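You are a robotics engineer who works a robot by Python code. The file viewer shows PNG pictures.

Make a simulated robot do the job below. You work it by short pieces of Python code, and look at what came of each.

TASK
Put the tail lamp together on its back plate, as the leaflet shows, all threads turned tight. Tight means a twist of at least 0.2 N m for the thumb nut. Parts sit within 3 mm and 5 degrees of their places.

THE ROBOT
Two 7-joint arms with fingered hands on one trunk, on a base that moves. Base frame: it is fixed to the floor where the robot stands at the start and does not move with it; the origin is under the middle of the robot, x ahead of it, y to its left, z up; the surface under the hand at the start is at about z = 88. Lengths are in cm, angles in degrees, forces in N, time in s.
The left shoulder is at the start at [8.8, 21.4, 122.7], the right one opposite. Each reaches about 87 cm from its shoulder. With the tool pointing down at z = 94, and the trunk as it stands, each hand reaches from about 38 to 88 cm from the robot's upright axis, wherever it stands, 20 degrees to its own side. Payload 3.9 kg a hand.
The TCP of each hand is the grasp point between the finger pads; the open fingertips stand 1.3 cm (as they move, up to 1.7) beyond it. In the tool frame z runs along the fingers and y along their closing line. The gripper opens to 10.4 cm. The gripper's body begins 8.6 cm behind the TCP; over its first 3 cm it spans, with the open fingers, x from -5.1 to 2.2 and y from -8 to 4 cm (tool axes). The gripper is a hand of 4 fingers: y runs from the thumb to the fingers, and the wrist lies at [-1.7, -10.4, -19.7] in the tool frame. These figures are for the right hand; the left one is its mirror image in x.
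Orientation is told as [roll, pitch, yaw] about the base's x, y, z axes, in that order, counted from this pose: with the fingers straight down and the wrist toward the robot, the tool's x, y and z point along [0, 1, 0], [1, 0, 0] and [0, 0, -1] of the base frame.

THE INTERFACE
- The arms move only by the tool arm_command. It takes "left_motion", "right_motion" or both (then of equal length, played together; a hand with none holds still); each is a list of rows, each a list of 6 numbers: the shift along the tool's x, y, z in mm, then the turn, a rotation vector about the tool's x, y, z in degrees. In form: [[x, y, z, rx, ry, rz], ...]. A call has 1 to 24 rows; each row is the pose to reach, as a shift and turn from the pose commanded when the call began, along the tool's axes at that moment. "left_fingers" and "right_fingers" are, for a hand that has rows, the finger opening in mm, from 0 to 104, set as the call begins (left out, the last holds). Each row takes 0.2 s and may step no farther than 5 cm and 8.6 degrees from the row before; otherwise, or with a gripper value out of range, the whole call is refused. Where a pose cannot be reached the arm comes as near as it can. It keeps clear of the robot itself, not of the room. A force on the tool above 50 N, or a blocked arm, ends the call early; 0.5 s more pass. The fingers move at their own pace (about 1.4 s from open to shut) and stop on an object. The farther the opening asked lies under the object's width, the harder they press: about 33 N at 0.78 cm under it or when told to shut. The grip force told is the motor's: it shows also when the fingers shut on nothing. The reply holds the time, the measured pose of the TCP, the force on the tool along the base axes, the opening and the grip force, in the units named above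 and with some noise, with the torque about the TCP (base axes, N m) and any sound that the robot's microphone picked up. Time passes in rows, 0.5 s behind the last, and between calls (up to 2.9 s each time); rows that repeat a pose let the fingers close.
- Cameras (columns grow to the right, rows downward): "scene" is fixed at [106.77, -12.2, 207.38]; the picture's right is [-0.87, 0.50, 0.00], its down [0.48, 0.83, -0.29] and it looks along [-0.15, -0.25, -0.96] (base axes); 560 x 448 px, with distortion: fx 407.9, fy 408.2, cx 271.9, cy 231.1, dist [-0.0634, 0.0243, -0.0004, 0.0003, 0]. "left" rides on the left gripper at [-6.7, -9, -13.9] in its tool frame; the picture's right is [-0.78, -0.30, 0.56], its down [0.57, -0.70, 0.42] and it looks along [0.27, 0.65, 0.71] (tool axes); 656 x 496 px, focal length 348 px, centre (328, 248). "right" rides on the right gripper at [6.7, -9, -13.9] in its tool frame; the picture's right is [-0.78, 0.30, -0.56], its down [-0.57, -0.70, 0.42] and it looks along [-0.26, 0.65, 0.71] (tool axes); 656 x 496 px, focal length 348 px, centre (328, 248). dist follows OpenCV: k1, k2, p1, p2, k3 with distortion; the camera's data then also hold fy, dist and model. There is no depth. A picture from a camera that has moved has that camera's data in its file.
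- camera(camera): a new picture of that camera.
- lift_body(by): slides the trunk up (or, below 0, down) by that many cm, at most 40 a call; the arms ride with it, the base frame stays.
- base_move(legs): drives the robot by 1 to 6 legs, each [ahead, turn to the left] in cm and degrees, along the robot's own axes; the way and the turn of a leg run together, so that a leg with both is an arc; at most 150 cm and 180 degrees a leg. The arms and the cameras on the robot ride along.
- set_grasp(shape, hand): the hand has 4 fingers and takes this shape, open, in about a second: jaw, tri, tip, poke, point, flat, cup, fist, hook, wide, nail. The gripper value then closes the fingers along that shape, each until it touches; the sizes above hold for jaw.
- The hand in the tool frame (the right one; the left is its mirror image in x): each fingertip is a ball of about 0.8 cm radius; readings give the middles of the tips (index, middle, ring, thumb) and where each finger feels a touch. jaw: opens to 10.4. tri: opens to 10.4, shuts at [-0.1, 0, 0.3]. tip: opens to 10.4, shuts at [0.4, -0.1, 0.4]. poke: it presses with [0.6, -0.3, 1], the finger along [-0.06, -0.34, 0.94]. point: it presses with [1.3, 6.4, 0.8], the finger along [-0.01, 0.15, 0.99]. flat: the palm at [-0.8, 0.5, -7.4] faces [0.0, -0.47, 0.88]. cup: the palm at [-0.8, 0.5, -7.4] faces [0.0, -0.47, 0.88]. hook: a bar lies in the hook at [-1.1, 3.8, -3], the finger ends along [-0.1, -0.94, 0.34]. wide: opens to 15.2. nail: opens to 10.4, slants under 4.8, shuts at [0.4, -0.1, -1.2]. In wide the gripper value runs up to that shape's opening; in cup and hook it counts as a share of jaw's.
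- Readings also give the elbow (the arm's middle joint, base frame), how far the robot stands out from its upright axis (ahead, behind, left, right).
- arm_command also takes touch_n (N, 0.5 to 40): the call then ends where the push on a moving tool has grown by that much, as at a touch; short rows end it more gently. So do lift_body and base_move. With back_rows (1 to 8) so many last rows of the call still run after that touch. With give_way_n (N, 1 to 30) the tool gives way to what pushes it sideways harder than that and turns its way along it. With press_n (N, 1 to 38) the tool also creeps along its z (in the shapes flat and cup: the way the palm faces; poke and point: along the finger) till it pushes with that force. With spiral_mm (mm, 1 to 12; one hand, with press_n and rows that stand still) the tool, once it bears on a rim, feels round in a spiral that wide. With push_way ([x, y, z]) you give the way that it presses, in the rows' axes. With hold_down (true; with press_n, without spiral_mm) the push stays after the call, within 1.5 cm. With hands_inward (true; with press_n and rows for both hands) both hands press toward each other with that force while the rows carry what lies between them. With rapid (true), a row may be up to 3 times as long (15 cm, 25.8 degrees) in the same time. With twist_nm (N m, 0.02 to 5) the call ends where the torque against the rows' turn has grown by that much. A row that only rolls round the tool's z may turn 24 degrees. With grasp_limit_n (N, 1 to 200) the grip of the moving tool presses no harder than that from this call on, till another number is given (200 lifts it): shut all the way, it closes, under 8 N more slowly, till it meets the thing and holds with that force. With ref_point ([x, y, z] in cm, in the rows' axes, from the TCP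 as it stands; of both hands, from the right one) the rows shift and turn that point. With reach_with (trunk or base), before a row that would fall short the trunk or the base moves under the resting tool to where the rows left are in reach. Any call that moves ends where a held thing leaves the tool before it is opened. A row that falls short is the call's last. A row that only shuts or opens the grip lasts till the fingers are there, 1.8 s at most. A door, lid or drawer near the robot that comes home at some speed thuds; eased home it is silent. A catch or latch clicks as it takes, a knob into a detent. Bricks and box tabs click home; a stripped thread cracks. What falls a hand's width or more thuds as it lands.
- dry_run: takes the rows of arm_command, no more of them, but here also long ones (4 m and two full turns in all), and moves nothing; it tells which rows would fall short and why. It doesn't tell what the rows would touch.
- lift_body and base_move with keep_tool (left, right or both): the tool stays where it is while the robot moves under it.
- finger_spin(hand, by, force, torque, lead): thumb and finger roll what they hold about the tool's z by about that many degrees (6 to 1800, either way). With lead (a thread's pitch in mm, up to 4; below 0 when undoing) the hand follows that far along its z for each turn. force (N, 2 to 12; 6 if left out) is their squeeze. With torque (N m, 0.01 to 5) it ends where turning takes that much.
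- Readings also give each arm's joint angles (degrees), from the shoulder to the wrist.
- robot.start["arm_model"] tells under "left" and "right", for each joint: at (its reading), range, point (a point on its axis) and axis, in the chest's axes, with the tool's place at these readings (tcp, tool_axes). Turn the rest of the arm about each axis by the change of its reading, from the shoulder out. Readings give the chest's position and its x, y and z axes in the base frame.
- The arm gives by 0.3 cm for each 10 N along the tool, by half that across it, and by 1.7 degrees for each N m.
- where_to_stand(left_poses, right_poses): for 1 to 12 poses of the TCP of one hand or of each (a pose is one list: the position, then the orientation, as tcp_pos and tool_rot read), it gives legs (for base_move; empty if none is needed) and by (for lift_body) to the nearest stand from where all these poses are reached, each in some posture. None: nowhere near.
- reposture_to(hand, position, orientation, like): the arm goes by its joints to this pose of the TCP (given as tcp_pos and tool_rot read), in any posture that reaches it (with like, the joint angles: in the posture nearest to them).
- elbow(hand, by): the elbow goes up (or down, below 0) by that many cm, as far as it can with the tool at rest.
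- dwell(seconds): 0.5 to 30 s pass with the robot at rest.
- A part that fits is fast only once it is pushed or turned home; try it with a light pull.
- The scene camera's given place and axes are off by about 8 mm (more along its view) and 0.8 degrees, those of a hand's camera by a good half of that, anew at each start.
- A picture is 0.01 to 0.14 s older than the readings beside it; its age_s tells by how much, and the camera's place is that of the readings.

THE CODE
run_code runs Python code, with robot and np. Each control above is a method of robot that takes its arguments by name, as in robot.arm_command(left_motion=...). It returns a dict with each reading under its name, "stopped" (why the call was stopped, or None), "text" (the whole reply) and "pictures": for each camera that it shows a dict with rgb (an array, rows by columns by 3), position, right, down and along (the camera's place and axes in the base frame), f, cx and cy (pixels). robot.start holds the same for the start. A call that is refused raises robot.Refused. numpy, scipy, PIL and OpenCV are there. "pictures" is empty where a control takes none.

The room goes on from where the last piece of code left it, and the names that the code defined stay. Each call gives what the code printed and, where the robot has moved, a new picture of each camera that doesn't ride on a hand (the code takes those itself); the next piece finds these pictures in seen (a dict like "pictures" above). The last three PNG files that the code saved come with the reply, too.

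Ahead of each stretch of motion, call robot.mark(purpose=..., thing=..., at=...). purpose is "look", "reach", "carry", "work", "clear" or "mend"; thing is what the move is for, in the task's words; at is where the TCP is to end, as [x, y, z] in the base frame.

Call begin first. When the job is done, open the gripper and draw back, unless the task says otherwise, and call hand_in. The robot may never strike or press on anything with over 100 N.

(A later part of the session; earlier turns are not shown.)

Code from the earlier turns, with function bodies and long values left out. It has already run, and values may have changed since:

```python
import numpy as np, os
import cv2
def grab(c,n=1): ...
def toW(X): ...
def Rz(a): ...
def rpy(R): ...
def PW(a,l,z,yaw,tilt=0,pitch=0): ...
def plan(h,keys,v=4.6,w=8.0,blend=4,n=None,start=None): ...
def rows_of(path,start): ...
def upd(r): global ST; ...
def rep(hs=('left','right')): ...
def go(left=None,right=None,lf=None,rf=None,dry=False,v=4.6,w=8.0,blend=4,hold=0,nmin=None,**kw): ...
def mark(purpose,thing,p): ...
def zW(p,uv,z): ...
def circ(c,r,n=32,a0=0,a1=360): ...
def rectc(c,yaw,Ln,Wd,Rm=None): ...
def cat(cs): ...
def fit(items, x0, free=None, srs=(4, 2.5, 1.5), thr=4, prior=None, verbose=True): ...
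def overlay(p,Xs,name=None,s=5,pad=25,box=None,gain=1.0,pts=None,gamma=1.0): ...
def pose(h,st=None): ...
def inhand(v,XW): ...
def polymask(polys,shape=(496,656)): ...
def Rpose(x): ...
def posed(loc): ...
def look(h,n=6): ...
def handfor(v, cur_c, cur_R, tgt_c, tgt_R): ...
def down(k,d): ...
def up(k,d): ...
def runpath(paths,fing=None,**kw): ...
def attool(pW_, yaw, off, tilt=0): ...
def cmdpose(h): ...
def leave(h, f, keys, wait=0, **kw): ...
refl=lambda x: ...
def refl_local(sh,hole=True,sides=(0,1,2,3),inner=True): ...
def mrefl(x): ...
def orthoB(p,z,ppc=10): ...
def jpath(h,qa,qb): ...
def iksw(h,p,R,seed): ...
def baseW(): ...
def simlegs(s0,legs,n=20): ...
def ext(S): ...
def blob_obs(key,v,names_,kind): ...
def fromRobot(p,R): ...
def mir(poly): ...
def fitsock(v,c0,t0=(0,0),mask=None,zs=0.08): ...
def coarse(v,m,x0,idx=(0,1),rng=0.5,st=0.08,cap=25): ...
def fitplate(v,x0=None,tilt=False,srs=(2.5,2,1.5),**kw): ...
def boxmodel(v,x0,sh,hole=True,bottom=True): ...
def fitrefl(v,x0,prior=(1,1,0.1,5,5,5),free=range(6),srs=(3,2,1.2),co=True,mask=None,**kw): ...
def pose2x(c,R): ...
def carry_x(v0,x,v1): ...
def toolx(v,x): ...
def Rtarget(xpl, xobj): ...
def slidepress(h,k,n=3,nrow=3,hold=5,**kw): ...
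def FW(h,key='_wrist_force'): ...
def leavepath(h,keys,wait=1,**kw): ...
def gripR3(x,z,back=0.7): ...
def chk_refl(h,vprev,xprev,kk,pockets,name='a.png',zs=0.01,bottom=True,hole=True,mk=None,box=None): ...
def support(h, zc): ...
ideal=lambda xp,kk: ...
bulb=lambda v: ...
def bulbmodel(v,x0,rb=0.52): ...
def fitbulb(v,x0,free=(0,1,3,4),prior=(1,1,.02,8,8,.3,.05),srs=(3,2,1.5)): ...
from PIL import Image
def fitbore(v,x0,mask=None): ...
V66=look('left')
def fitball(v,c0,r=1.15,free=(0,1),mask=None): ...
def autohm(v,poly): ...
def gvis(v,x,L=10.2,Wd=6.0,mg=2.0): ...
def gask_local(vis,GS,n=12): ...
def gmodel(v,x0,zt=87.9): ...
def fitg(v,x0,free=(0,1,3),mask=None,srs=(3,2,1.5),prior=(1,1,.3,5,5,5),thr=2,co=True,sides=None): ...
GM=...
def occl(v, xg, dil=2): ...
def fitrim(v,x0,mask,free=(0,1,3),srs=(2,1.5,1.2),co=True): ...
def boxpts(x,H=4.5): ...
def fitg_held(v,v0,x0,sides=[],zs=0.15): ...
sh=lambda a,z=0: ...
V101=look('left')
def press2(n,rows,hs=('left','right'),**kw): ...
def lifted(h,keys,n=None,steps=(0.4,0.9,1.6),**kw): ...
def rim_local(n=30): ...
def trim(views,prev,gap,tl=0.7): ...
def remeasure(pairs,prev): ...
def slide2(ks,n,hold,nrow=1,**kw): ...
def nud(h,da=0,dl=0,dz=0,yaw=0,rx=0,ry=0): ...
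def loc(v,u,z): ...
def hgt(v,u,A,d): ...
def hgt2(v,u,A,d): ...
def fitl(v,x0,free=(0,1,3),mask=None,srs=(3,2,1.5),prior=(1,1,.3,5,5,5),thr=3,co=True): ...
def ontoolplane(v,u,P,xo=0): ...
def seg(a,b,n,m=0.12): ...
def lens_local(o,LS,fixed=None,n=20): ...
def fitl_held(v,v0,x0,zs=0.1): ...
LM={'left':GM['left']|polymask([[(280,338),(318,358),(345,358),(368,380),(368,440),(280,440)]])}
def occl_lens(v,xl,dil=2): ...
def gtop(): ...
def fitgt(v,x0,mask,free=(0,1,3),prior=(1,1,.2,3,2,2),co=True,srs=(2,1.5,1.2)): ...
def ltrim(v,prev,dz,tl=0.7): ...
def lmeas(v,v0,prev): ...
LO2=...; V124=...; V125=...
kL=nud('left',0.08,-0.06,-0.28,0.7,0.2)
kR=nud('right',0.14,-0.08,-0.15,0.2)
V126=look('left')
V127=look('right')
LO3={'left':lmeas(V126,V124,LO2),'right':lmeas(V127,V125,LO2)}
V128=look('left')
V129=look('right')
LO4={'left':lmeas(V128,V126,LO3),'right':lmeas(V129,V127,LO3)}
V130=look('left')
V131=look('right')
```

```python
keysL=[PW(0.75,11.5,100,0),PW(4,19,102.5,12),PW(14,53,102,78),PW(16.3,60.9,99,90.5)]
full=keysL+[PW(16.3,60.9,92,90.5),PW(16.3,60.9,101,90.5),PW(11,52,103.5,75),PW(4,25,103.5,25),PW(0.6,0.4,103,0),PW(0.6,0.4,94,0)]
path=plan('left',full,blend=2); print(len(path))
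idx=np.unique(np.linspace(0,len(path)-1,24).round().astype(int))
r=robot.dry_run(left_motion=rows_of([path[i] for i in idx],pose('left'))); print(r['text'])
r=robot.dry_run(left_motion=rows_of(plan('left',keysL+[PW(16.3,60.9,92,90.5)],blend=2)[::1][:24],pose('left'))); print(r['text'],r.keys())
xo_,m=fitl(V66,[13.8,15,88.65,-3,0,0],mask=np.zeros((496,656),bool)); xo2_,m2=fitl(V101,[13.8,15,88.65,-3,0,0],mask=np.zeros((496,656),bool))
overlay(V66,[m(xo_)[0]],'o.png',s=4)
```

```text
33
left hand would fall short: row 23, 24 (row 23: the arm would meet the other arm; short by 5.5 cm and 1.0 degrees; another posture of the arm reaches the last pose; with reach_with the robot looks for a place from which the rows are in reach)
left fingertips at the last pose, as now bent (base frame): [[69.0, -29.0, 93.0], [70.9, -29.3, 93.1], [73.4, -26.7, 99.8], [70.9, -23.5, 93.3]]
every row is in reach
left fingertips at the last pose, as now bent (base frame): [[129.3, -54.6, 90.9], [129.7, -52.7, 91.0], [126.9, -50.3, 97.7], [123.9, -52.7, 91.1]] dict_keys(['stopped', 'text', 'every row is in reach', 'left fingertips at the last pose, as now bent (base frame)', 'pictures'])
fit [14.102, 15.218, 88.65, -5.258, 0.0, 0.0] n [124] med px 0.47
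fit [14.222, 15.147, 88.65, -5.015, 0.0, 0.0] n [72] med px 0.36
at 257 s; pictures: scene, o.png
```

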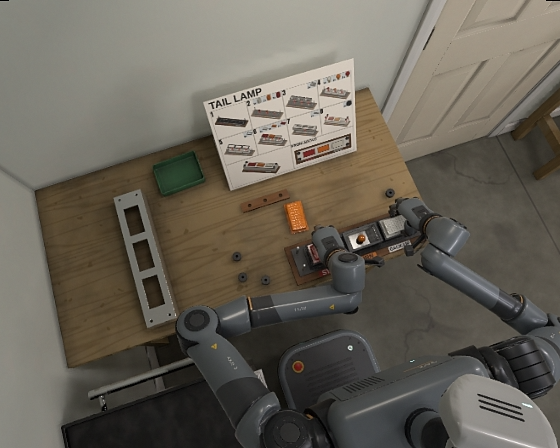

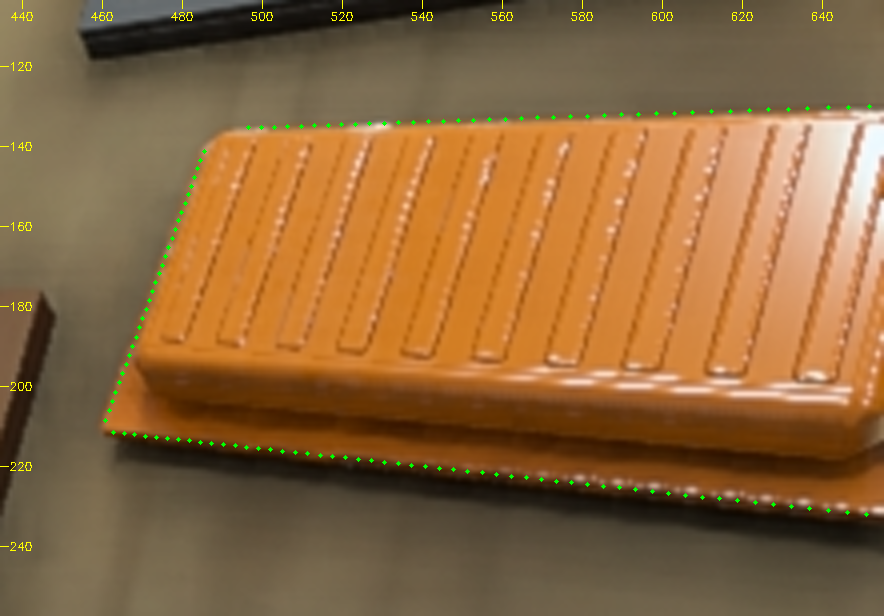

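```python
hovR=attool([14.15,15.15,88.65],84.9,(-0.03,-0.05,3.0))
pl=leavepath('left',keysL,wait=2,blend=2.5)
pr=leavepath('right',[PW(0.7,-10.6,100,0),PW(3,-7,101,12),PW(13,13,98.5,78),hovR],wait=2,blend=2.5,n=len(pl)-2)
n=max(len(pl),len(pr))+1; pl+=[pl[-1]]*(n-len(pl)); pr+=[pr[-1]]*(n-len(pr))
for i in range(0,n,2): print(i,toW(pl[i][0]),toW(pr[i][0]))
t=robot.dry_run(left_motion=rows_of(pl,pose('left')),right_motion=rows_of(pr,pose('right')))['text']; print(t)
if t.startswith('every'):
    mark('reach','lens',hovR)
    r=runpath({'left':pl,'right':pr},{'left':58,'right':56}); rep()
    V132=look('left'); V133=look('right')
    Image.fromarray(V132['rgb']).resize((1312,992)).save('v.png')
    xo133,m=fitl(V133,[14.15,15.15,88.65,-5.1,0,0],mask=GM['right'],free=(0,1,2,3),prior=(1,1,.05,5,5,5)); print(inhand(V133,xo133[:3]))
    overlay(V133,[m(xo133)[0]],'o.png',s=4,box=(150,220,400,440))
```

```text
0 [ 0.75 11.52 96.96] [  0.71 -10.61  97.  ]
2 [ 0.76 11.54 99.24] [  0.71 -10.59  99.12]
4 [  3.86  18.82 102.94] [  3.27  -6.38 101.42]
6 [  6.38  27.1  103.05] [  5.54  -1.92 100.96]
8 [  8.79  35.3  102.93] [  7.78   2.55 100.41]
10 [ 11.2   43.49 102.81] [10.01  7.02 99.85]
12 [ 13.62  51.71 102.64] [12.25 11.49 99.22]
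14 [ 15.82  59.25 100.29] [13.86 14.69 93.85]
16 [16.3  60.9  99.67] [14.12 15.2  92.25]
every row is in reach
left fingertips at the last pose, as now bent (base frame): [[129.3, -54.7, 98.5], [129.6, -52.8, 98.7], [126.9, -50.4, 105.4], [123.8, -52.8, 98.8]]
right fingertips at the last pose, as now bent (base frame): [[85.3, -42.5, 91.1], [84.6, -44.4, 91.2], [81.2, -45.4, 97.9], [79.6, -41.8, 91.2]]
t 260.6 stopped None
left W [16.33 60.93 99.07] rpy [ 1.04  0.07 90.3 ] F [-0.1, 0.0, -0.2] T [0.0, -0.01, -0.01] gap 5.71 grip 0.1
   q [50.3, 64.5, -58.5, 84.3, 47.9, -98.4, 119.2] elbow [-18.62  59.2  122.25] tips [[-0.98, 3.7, 0.41], [1.1, 3.75, 0.41], [3.0, -0.72, -5.42], [-0.03, -3.79, 0.27]]
right W [13.94 15.22 91.54] rpy [ 0.78 -0.02 85.03] F [0.0, 0.7, 1.1] T [-0.02, -0.02, 0.0] gap 5.56 grip 0.0
   q [45.3, 26.1, -43.5, 81.7, 73.7, -68.9, -41.2] elbow [-14.42 -14.97 111.  ] tips [[1.0, 3.55, 0.45], [-1.0, 3.55, 0.44], [-3.02, -0.73, -5.4], [0.0, -3.66, 0.26]]
left joints allow a turn about the tool's z of: [170.0, -60.0]
right joints allow a turn about the tool's z of: [160.0, -50.0]
fit [14.109, 15.234, 88.812, -5.272, 0.0, 0.0] n [101] med px 0.18
[[-0.21  0.03  2.73]]
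at 261 s; pictures: scene, v.png, o.png
```

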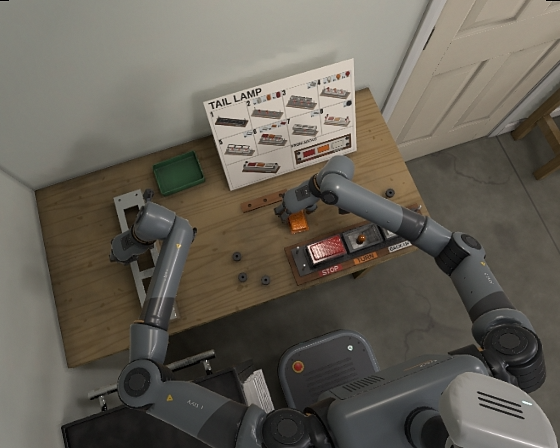

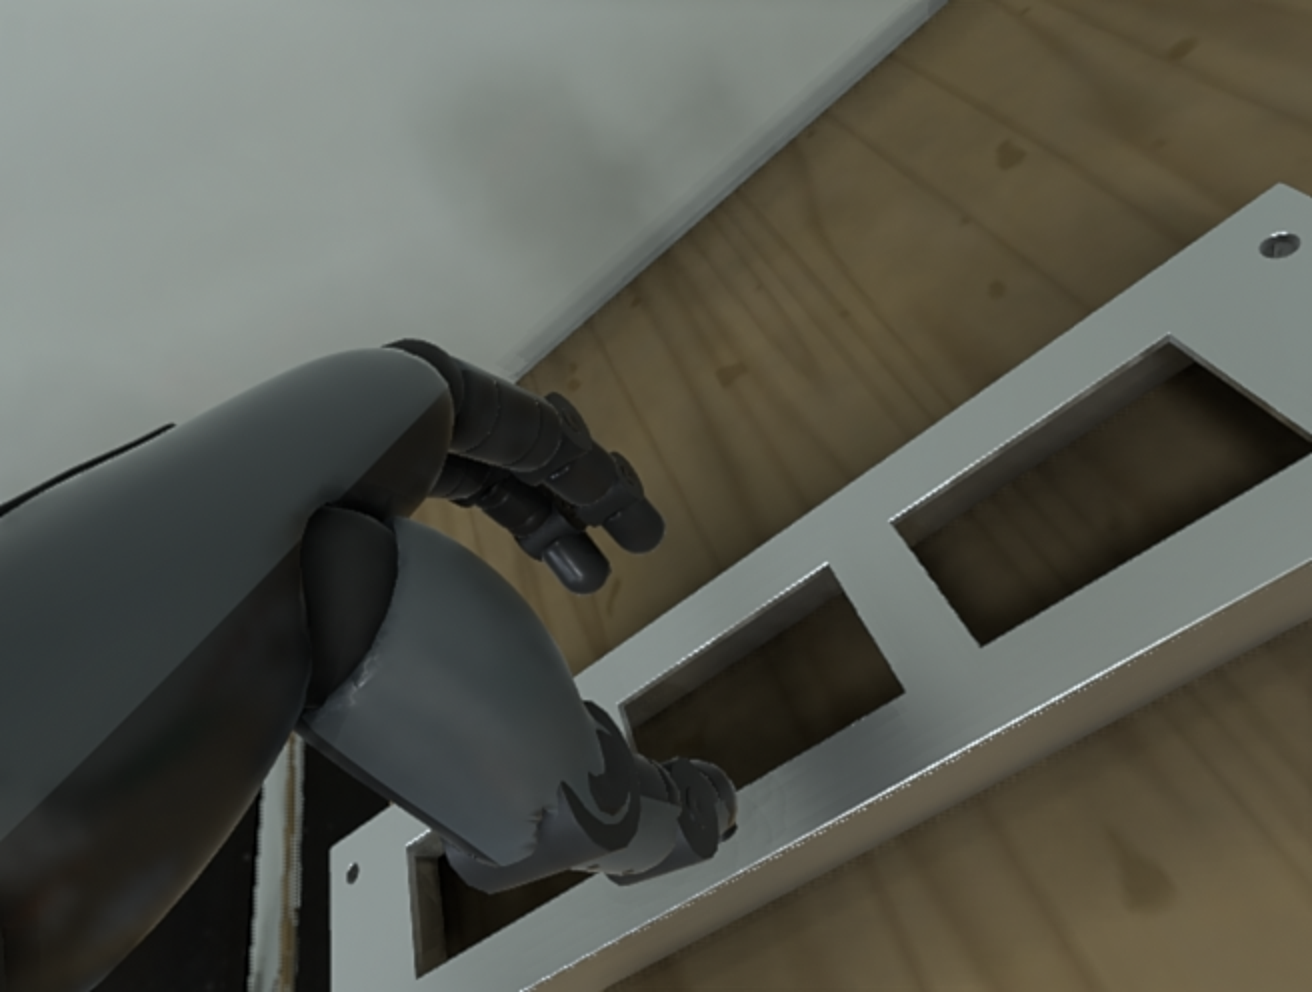

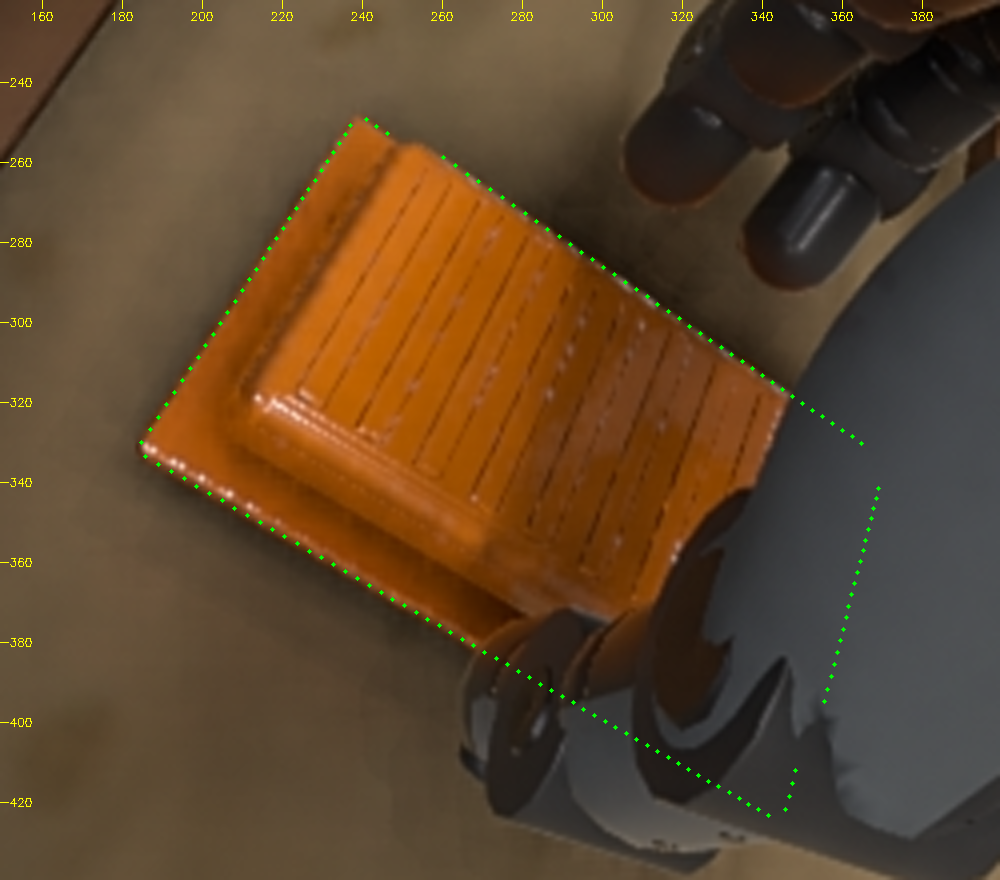

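```python
pR=pose('right')
kR=attool([xo133[0]+0.06,xo133[1]+0.07,88.68],xo133[3]+90,(-0.03,-0.08,1.5))
print(toW(kR[0]))
go(right=[kR],v=1.2)
press2(3,5,hs=('right',),right_fingers=0,grasp_limit_n=6)
rep('right')
V134=look('right')
xo134,m=fitl(V134,xo133,mask=LM['right'],free=(0,1,2,3),prior=(1,1,.05,5,5,5),srs=(2,1.5,1.2)); print(inhand(V134,xo134[:3]))
overlay(V134,[m(xo134)[0]],'o.png',s=4,box=(150,220,400,440))
V135=look('left')
# bezel model: top outline, windows, holes, near wall's bottom edge
BZ=[40.3,8.25,5.5,8.7,4.45,18.6,2.6,0.385]
def bez_local(BZ,near=1,bottom=True):
    L,Wd,H,wl,ww,hx,hy,hr=BZ; cs=[]
    k=rectc([0,0,0],0,L,Wd); cs+=[seg(k[i],k[(i+1)%4],60 if i%2==0 else 16,0.3) for i in range(4)]
    for c in (-11,0,11):
        k=rectc([c,0,0],0,wl,ww); cs+=[seg(k[i],k[(i+1)%4],16 if i%2==0 else 10,0.3) for i in range(4)]
    for sx in (-1,1):
        for sy in (-1,1): cs.append(circ([sx*hx,sy*hy,0],hr,12))
    if bottom: cs.append(seg([-L/2,near*Wd/2,-H],[L/2,near*Wd/2,-H],60,0.5))
    return cat(cs)
HL=polymask([[(0,260),(90,205),(200,165),(230,178),(290,195),(336,250),(336,275),(305,300),(290,335),(320,375),(355,376),(373,400),(368,430),(310,448),(245,450),(222,425),(150,365),(40,496),(0,496)]])
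V135['mask']=HL
mz=lambda x: posed(bez_local(list(x[6:14]),near=-1))(x[:6])
x0=coarse(V135,mz,[16.3,60.9,93.42,0.5,0,0]+BZ,rng=0.4)
xz=fit([(V135,mz)],x0,free=(0,1,3,6,7,8,9,10,11,12,13),srs=(3,2,1.5),thr=3)
overlay(V135,[mz(xz)[0]],'v.png',s=2,box=(0,0,656,496),gain=1.3)
```

```text
[14.15 15.39 90.18]
t 264.0 stopped None
right W [14.21 15.46 90.08] rpy [ 0.13  0.17 84.94] F [-1.4, 1.0, 2.8] T [-0.04, 0.06, -0.02] gap 3.95 grip 5.9
   q [45.0, 24.9, -44.3, 79.4, 72.9, -67.3, -42.7] elbow [-14.56 -14.29 111.14] tips [[0.83, 2.6, 0.36], [-1.12, 2.73, 0.43], [-3.0, -0.59, -6.25], [0.02, -3.04, 0.32]]
left_mean force: [0.06, 0.06, -0.17]
right_mean force: [-0.41, 0.48, 3.04]
right_touch: [[0.94, 1.95, 0.36], [-1.06, 2.11, 0.49], -, [0.01, -2.37, 0.36]]
right joints allow a turn about the tool's z of: [150.0, -50.0]
fit [14.133, 15.303, 88.792, -5.422, 0.0, 0.0] n [88] med px 0.15
[[ 0.06 -0.16  1.29]]
fit [16.153, 60.938, 93.42, 0.412, 0.0, 0.0, 40.339, 8.449, 5.278, 8.774, 4.543, 18.64, 2.604, 0.383] n [263] med px 0.13
at 264 s; pictures: scene, o.png, v.png
```

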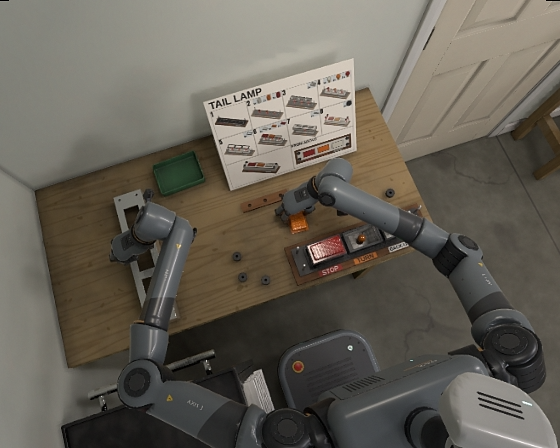

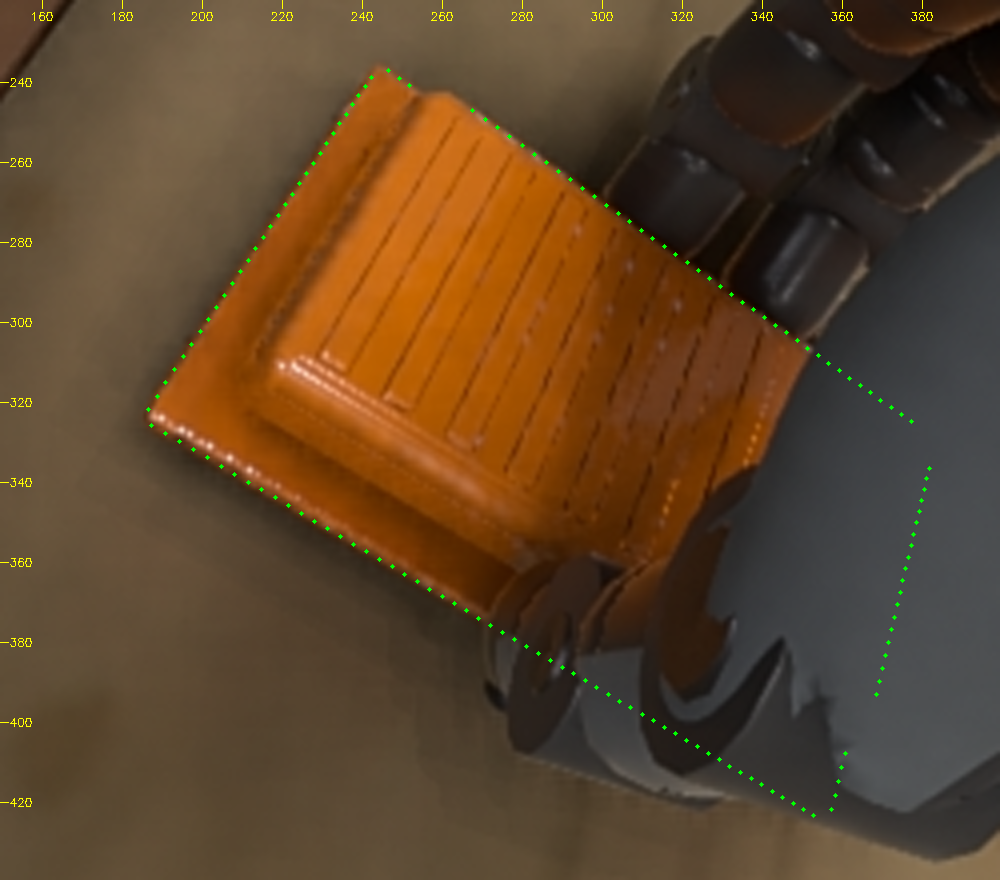

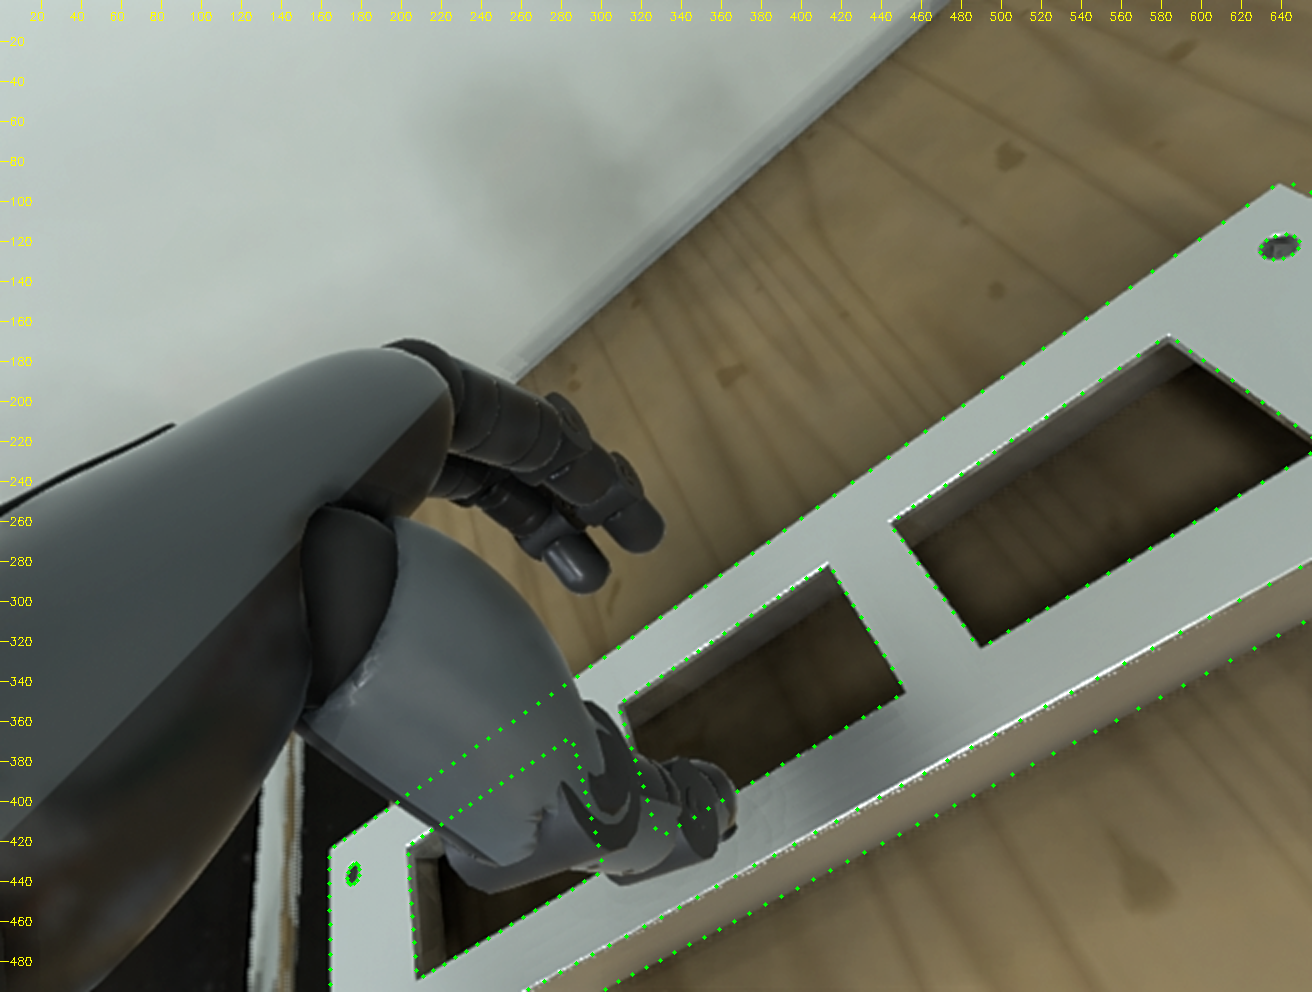

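```python
mark('reach','bezel',PW(17.2,60.9,92.5,90.4))
upd(robot.set_grasp(shape='jaw',hand='left'))
BZ=[40.3,8.42,5.3,8.76,4.54,18.62,2.6,0.383]
kL=attool([xz[0],xz[1],93.42],xz[3]+90,(0.9,0.0,-1.0))
kR=handfor(V134,xo134[:3],Rpose(xo134),np.array([0.55,0.35,94.83+1.3]),Rz(-89.8))
print(toW(kL[0]),toW(kR[0]))
prr=lifted('right',[PW(13.5,14.5,96,80),PW(9,9.5,100.3,50),PW(1.5,1.2,100.5,4),up(kR,1.2),kR],steps=(0.6,1.6),blend=2.2)
prr+=[prr[-1]]
pll=plan('left',[up(kL,3.5),kL],n=8,blend=1); pll+=[pll[-1]]*(len(prr)-len(pll))
t=robot.dry_run(left_motion=rows_of(pll,pose('left')),right_motion=rows_of(prr,pose('right')))['text']; print(len(prr),t)
if t.startswith('every'):
    mark('carry','lens',kR)
    r=runpath({'left':pll,'right':prr}); rep()
    V136=look('left'); V137=look('right')
    Image.fromarray(V136['rgb']).resize((1312,992)).save('v.png')
    Image.fromarray(V137['rgb']).resize((1312,992)).save('o.png')
```

```text
[17.05 60.94 92.42] [ 0.71  0.29 97.42]
16 every row is in reach
left fingertips at the last pose, as now bent (base frame): [[132.2, -56.3, 92.0], [132.7, -54.1, 91.9], [132.4, -51.7, 92.1], [120.9, -53.1, 92.2]]
right fingertips at the last pose, as now bent (base frame): [[70.6, -29.3, 96.9], [68.6, -29.0, 96.9], [67.3, -25.5, 103.7], [70.8, -23.6, 97.0]]
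t 268.4 stopped None
left W [16.96 60.85 92.21] rpy [-0.04 -0.   90.36] F [0.8, -0.4, -0.4] T [0.02, -0.02, -0.02] gap 9.52 grip 0.0
   q [47.3, 58.4, -61.2, 76.7, 43.3, -91.4, 121.2] elbow [-18.21  57.89 119.4 ] tips [[-1.23, 5.94, 0.3], [1.16, 6.0, 0.46], [3.46, 6.05, 0.01], [0.03, -5.95, 0.13]]
right W [ 0.54  0.31 97.23] rpy [ 0.54 -0.13  0.15] F [-0.6, 0.4, -0.8] T [0.0, -0.01, 0.01] gap 3.93 grip 6.1
   q [5.1, 41.9, -36.8, 136.9, 7.4, -86.6, 54.1] elbow [-32.92 -25.29 105.3 ] tips [[0.83, 2.6, 0.36], [-1.12, 2.73, 0.43], [-3.03, -0.53, -6.36], [0.02, -3.04, 0.32]]
right_touch: [[0.84, 2.12, 0.45], [-1.03, 2.09, 0.35], -, [-0.03, -2.33, 0.26]]
left joints allow a turn about the tool's z of: [90.0, -40.0]
right joints allow a turn about the tool's z of: [40.0, -250.0]
at 270 s; pictures: scene, v.png, o.png
```

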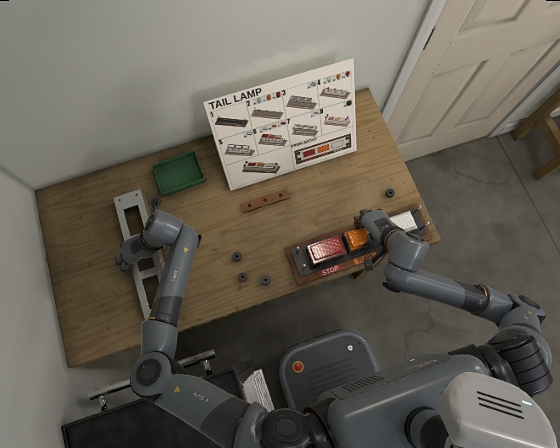

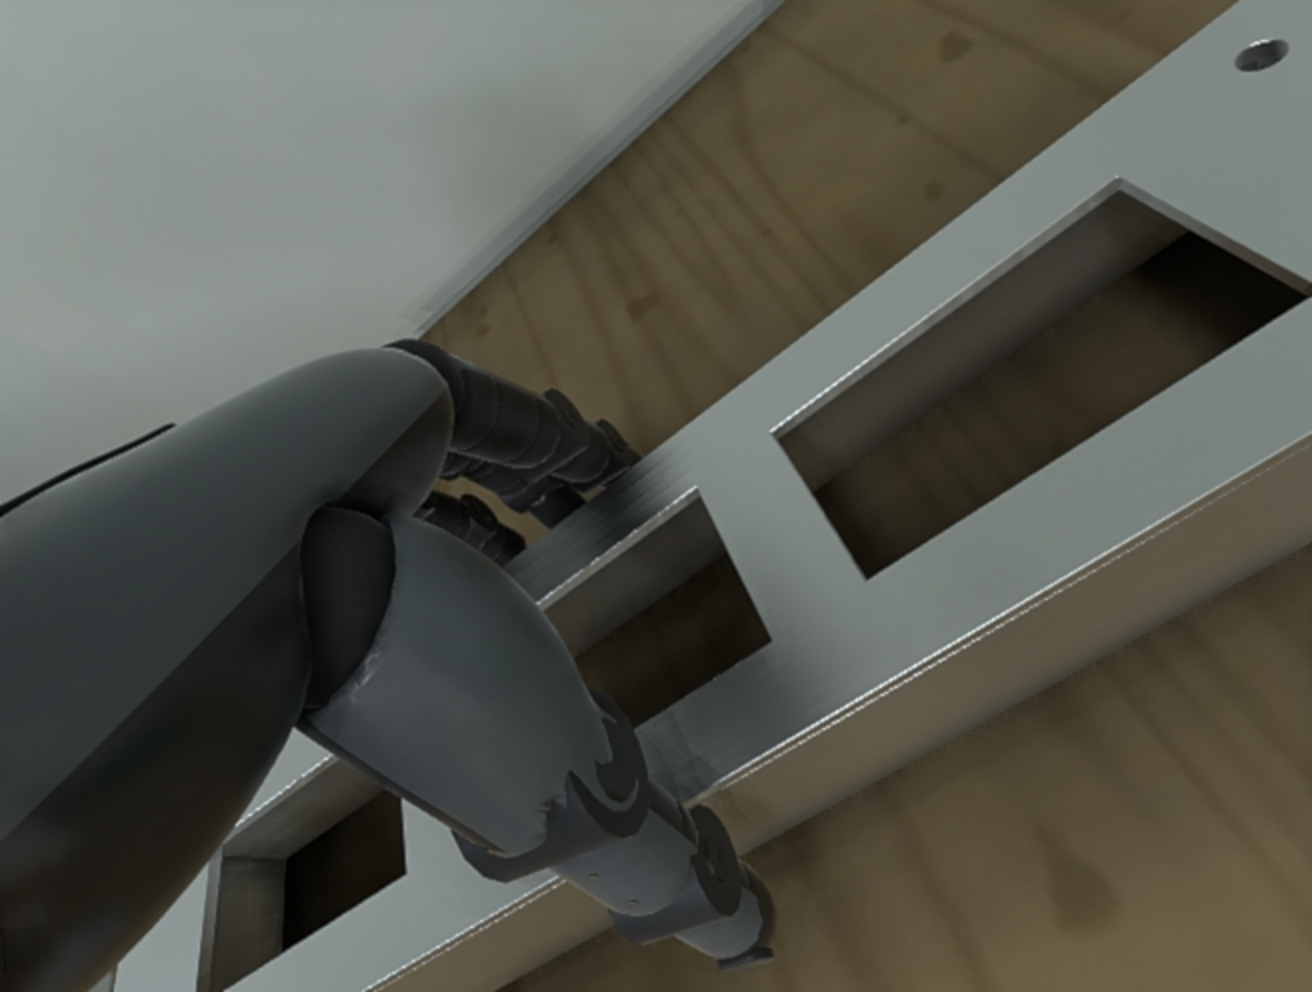

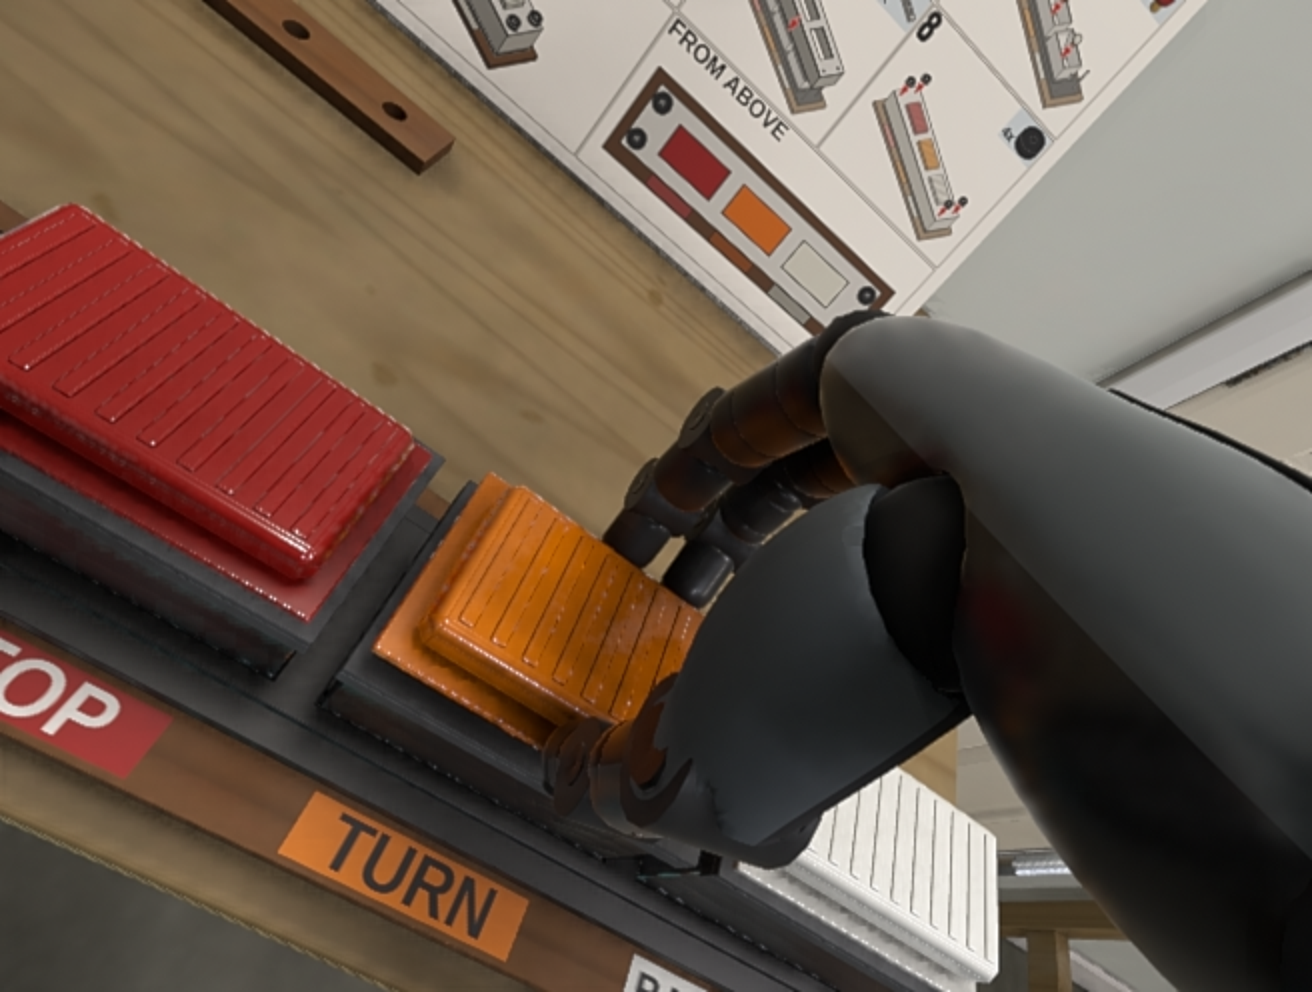

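```python
def omeas(v,v0,xl0,xg0,xs0,name='o.png'):
    xl,m=fitl_held(v,v0,xl0); print('in hand',inhand(v,xl[:3]))
    xs,ms=fitl(v,xs0,mask=np.zeros((496,656),bool),free=(0,1,2,3),prior=(.5,.5,.1,2,2,2),srs=(2,1.5,1.2))
    mk=LM['right']|occl_lens(v,xl,1)
    xg,mg=fitgt(v,xg0,mk,co=False,srs=(2,1.5,1.2),free=(0,1,2,3),prior=(.3,.3,.06,.3,1,1))
    print('== offset',xg[:3]-xl[:3],'yaw %.2f'%((xg[3]-xl[3]+90)%180-90),'tilt',xl[4:])
    overlay(v,[m(xl)[0],mg(xg)[0],ms(xs)[0]],name,s=6,pad=8,gain=1.7,gamma=0.8,box=(130,205,350,400))
    return xl,xg,xs
print(zW(V137,(235.5,239.5),94.8),zW(V137,(168,338),94.8))
xl137,xg137,xs137=omeas(V137,V134,xo134,[0.6,0.35,94.8,90.2,0,0],[0.65,11.4,95.0,90,0,0])
```

```text
[ 3.43  5.39 94.8 ] [-2.8  5.4 94.8]
fit [0.343, 0.402, 96.02, -89.523, 1.867, 0.678] n [90] med px 0.14
in hand [[ 0.07 -0.2   1.25]]
fit [0.56, 11.401, 94.91, 90.343, 0.0, 0.0] n [108] med px 0.33
fit [0.676, 0.32, 94.801, 90.899, 0.0, 0.0] n [61] med px 0.35
== offset [ 0.33 -0.08 -1.22] yaw 0.42 tilt [1.87 0.68]
at 270 s; pictures: o.png
```

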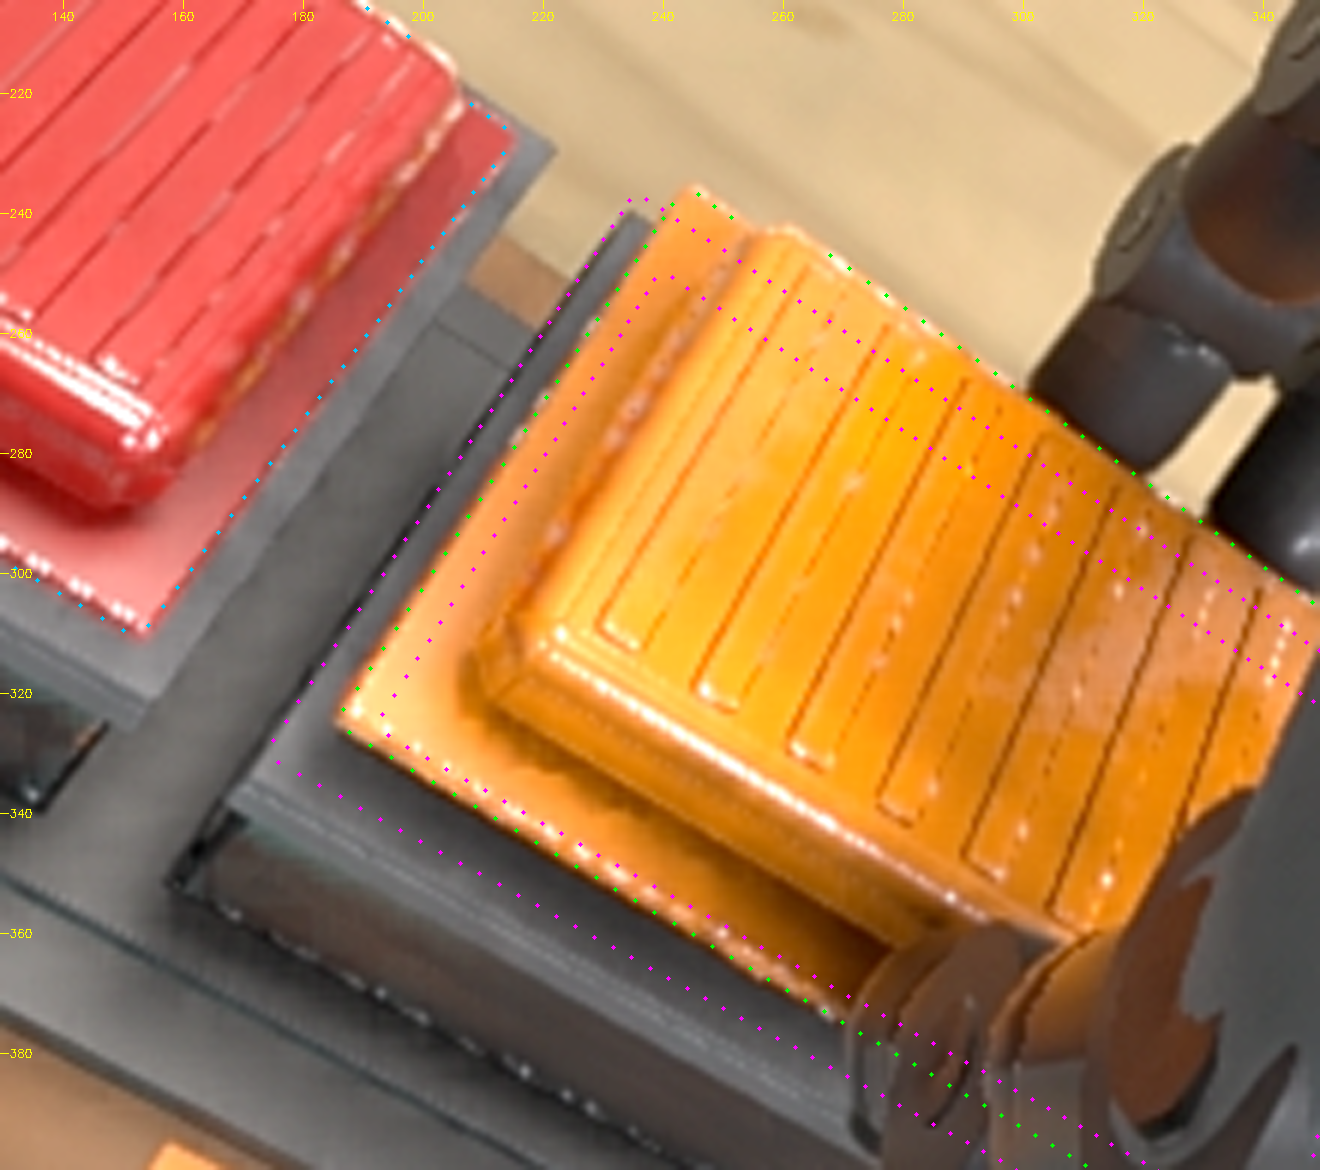

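```python
import inspect
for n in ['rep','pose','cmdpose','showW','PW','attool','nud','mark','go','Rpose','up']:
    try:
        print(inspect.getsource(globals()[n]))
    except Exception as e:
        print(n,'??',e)
rep('right'); rep('left')
sc=grab('scene',4); Image.fromarray(cv2.resize(sc['rgb'],None,fx=2,fy=2,interpolation=cv2.INTER_CUBIC)).save('s.png')
v=look('right'); Image.fromarray(v['rgb']).resize((1312,992),Image.BICUBIC).save('r.png')
xl,xg,xs=omeas(v,V137,xl137,[0.45,0.3,94.8,90.2,0,0],xs137)
V138,xl138,xg138,xs138=v,xl,xg,xs
```

```text
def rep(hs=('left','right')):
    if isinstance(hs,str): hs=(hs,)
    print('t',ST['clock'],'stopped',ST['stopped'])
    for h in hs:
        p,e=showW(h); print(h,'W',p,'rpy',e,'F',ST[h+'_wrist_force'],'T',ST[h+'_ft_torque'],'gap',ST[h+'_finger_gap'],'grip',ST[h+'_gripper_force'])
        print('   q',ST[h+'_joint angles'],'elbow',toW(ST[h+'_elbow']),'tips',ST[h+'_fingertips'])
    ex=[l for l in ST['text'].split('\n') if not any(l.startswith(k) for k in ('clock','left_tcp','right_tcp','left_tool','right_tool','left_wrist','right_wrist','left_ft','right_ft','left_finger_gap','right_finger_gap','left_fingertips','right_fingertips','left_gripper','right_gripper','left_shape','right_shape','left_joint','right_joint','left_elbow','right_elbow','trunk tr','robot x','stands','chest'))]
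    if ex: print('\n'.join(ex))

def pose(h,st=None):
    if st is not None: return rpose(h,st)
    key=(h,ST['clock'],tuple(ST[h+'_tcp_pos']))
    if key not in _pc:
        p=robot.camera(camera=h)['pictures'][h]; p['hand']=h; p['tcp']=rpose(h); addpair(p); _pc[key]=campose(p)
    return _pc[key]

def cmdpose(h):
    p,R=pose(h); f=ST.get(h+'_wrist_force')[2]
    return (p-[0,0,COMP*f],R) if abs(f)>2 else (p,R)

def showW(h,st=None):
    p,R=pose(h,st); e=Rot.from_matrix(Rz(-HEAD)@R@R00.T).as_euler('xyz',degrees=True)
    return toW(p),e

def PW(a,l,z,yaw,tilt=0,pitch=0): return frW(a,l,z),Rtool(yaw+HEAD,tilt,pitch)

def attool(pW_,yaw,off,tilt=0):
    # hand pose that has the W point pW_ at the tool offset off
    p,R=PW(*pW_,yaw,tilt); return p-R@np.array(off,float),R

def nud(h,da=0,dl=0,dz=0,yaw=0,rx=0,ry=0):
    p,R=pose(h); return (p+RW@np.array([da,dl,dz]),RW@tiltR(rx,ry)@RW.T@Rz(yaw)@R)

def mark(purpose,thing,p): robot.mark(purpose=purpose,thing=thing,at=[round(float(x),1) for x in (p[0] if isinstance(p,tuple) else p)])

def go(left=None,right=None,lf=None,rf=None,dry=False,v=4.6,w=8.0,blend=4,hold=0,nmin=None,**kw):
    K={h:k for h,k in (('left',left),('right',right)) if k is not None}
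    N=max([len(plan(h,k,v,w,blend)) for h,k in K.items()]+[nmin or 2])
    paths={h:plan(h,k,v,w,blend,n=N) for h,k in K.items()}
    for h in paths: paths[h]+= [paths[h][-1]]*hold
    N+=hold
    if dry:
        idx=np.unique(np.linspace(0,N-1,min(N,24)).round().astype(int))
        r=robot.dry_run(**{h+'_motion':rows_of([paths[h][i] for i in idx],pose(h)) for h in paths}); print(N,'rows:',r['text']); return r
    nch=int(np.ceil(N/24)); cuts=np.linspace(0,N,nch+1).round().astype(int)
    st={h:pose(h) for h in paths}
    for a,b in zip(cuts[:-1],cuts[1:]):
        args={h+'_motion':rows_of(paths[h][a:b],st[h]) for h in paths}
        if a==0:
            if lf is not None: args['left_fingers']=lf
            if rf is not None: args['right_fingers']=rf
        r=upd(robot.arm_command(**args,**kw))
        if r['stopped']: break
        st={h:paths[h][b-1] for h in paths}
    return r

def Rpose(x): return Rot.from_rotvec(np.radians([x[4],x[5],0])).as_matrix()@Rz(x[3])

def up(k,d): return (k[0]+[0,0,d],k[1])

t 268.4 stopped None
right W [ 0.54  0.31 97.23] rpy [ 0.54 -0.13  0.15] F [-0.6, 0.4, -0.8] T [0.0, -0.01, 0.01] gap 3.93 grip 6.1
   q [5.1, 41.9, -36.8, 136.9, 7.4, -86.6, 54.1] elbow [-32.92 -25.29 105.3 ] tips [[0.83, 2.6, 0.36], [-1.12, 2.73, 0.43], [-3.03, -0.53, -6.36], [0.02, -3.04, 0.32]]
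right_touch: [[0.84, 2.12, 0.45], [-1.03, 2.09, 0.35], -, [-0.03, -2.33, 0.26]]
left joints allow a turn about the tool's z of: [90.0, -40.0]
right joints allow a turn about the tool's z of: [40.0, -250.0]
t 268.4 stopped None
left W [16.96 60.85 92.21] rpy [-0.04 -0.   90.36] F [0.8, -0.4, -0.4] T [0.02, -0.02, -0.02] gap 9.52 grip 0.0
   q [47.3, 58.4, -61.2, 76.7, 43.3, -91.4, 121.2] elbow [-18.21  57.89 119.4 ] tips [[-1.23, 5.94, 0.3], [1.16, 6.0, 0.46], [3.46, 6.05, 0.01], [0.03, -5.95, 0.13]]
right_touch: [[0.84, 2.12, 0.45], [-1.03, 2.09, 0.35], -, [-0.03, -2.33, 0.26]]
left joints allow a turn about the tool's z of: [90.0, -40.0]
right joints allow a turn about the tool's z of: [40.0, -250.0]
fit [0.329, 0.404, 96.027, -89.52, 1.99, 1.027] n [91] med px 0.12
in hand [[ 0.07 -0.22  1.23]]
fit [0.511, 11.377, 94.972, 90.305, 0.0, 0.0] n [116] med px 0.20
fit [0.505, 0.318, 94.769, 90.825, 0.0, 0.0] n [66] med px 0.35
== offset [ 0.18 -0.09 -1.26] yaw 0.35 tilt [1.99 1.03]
at 273 s; pictures: s.png, r.png, o.png
```

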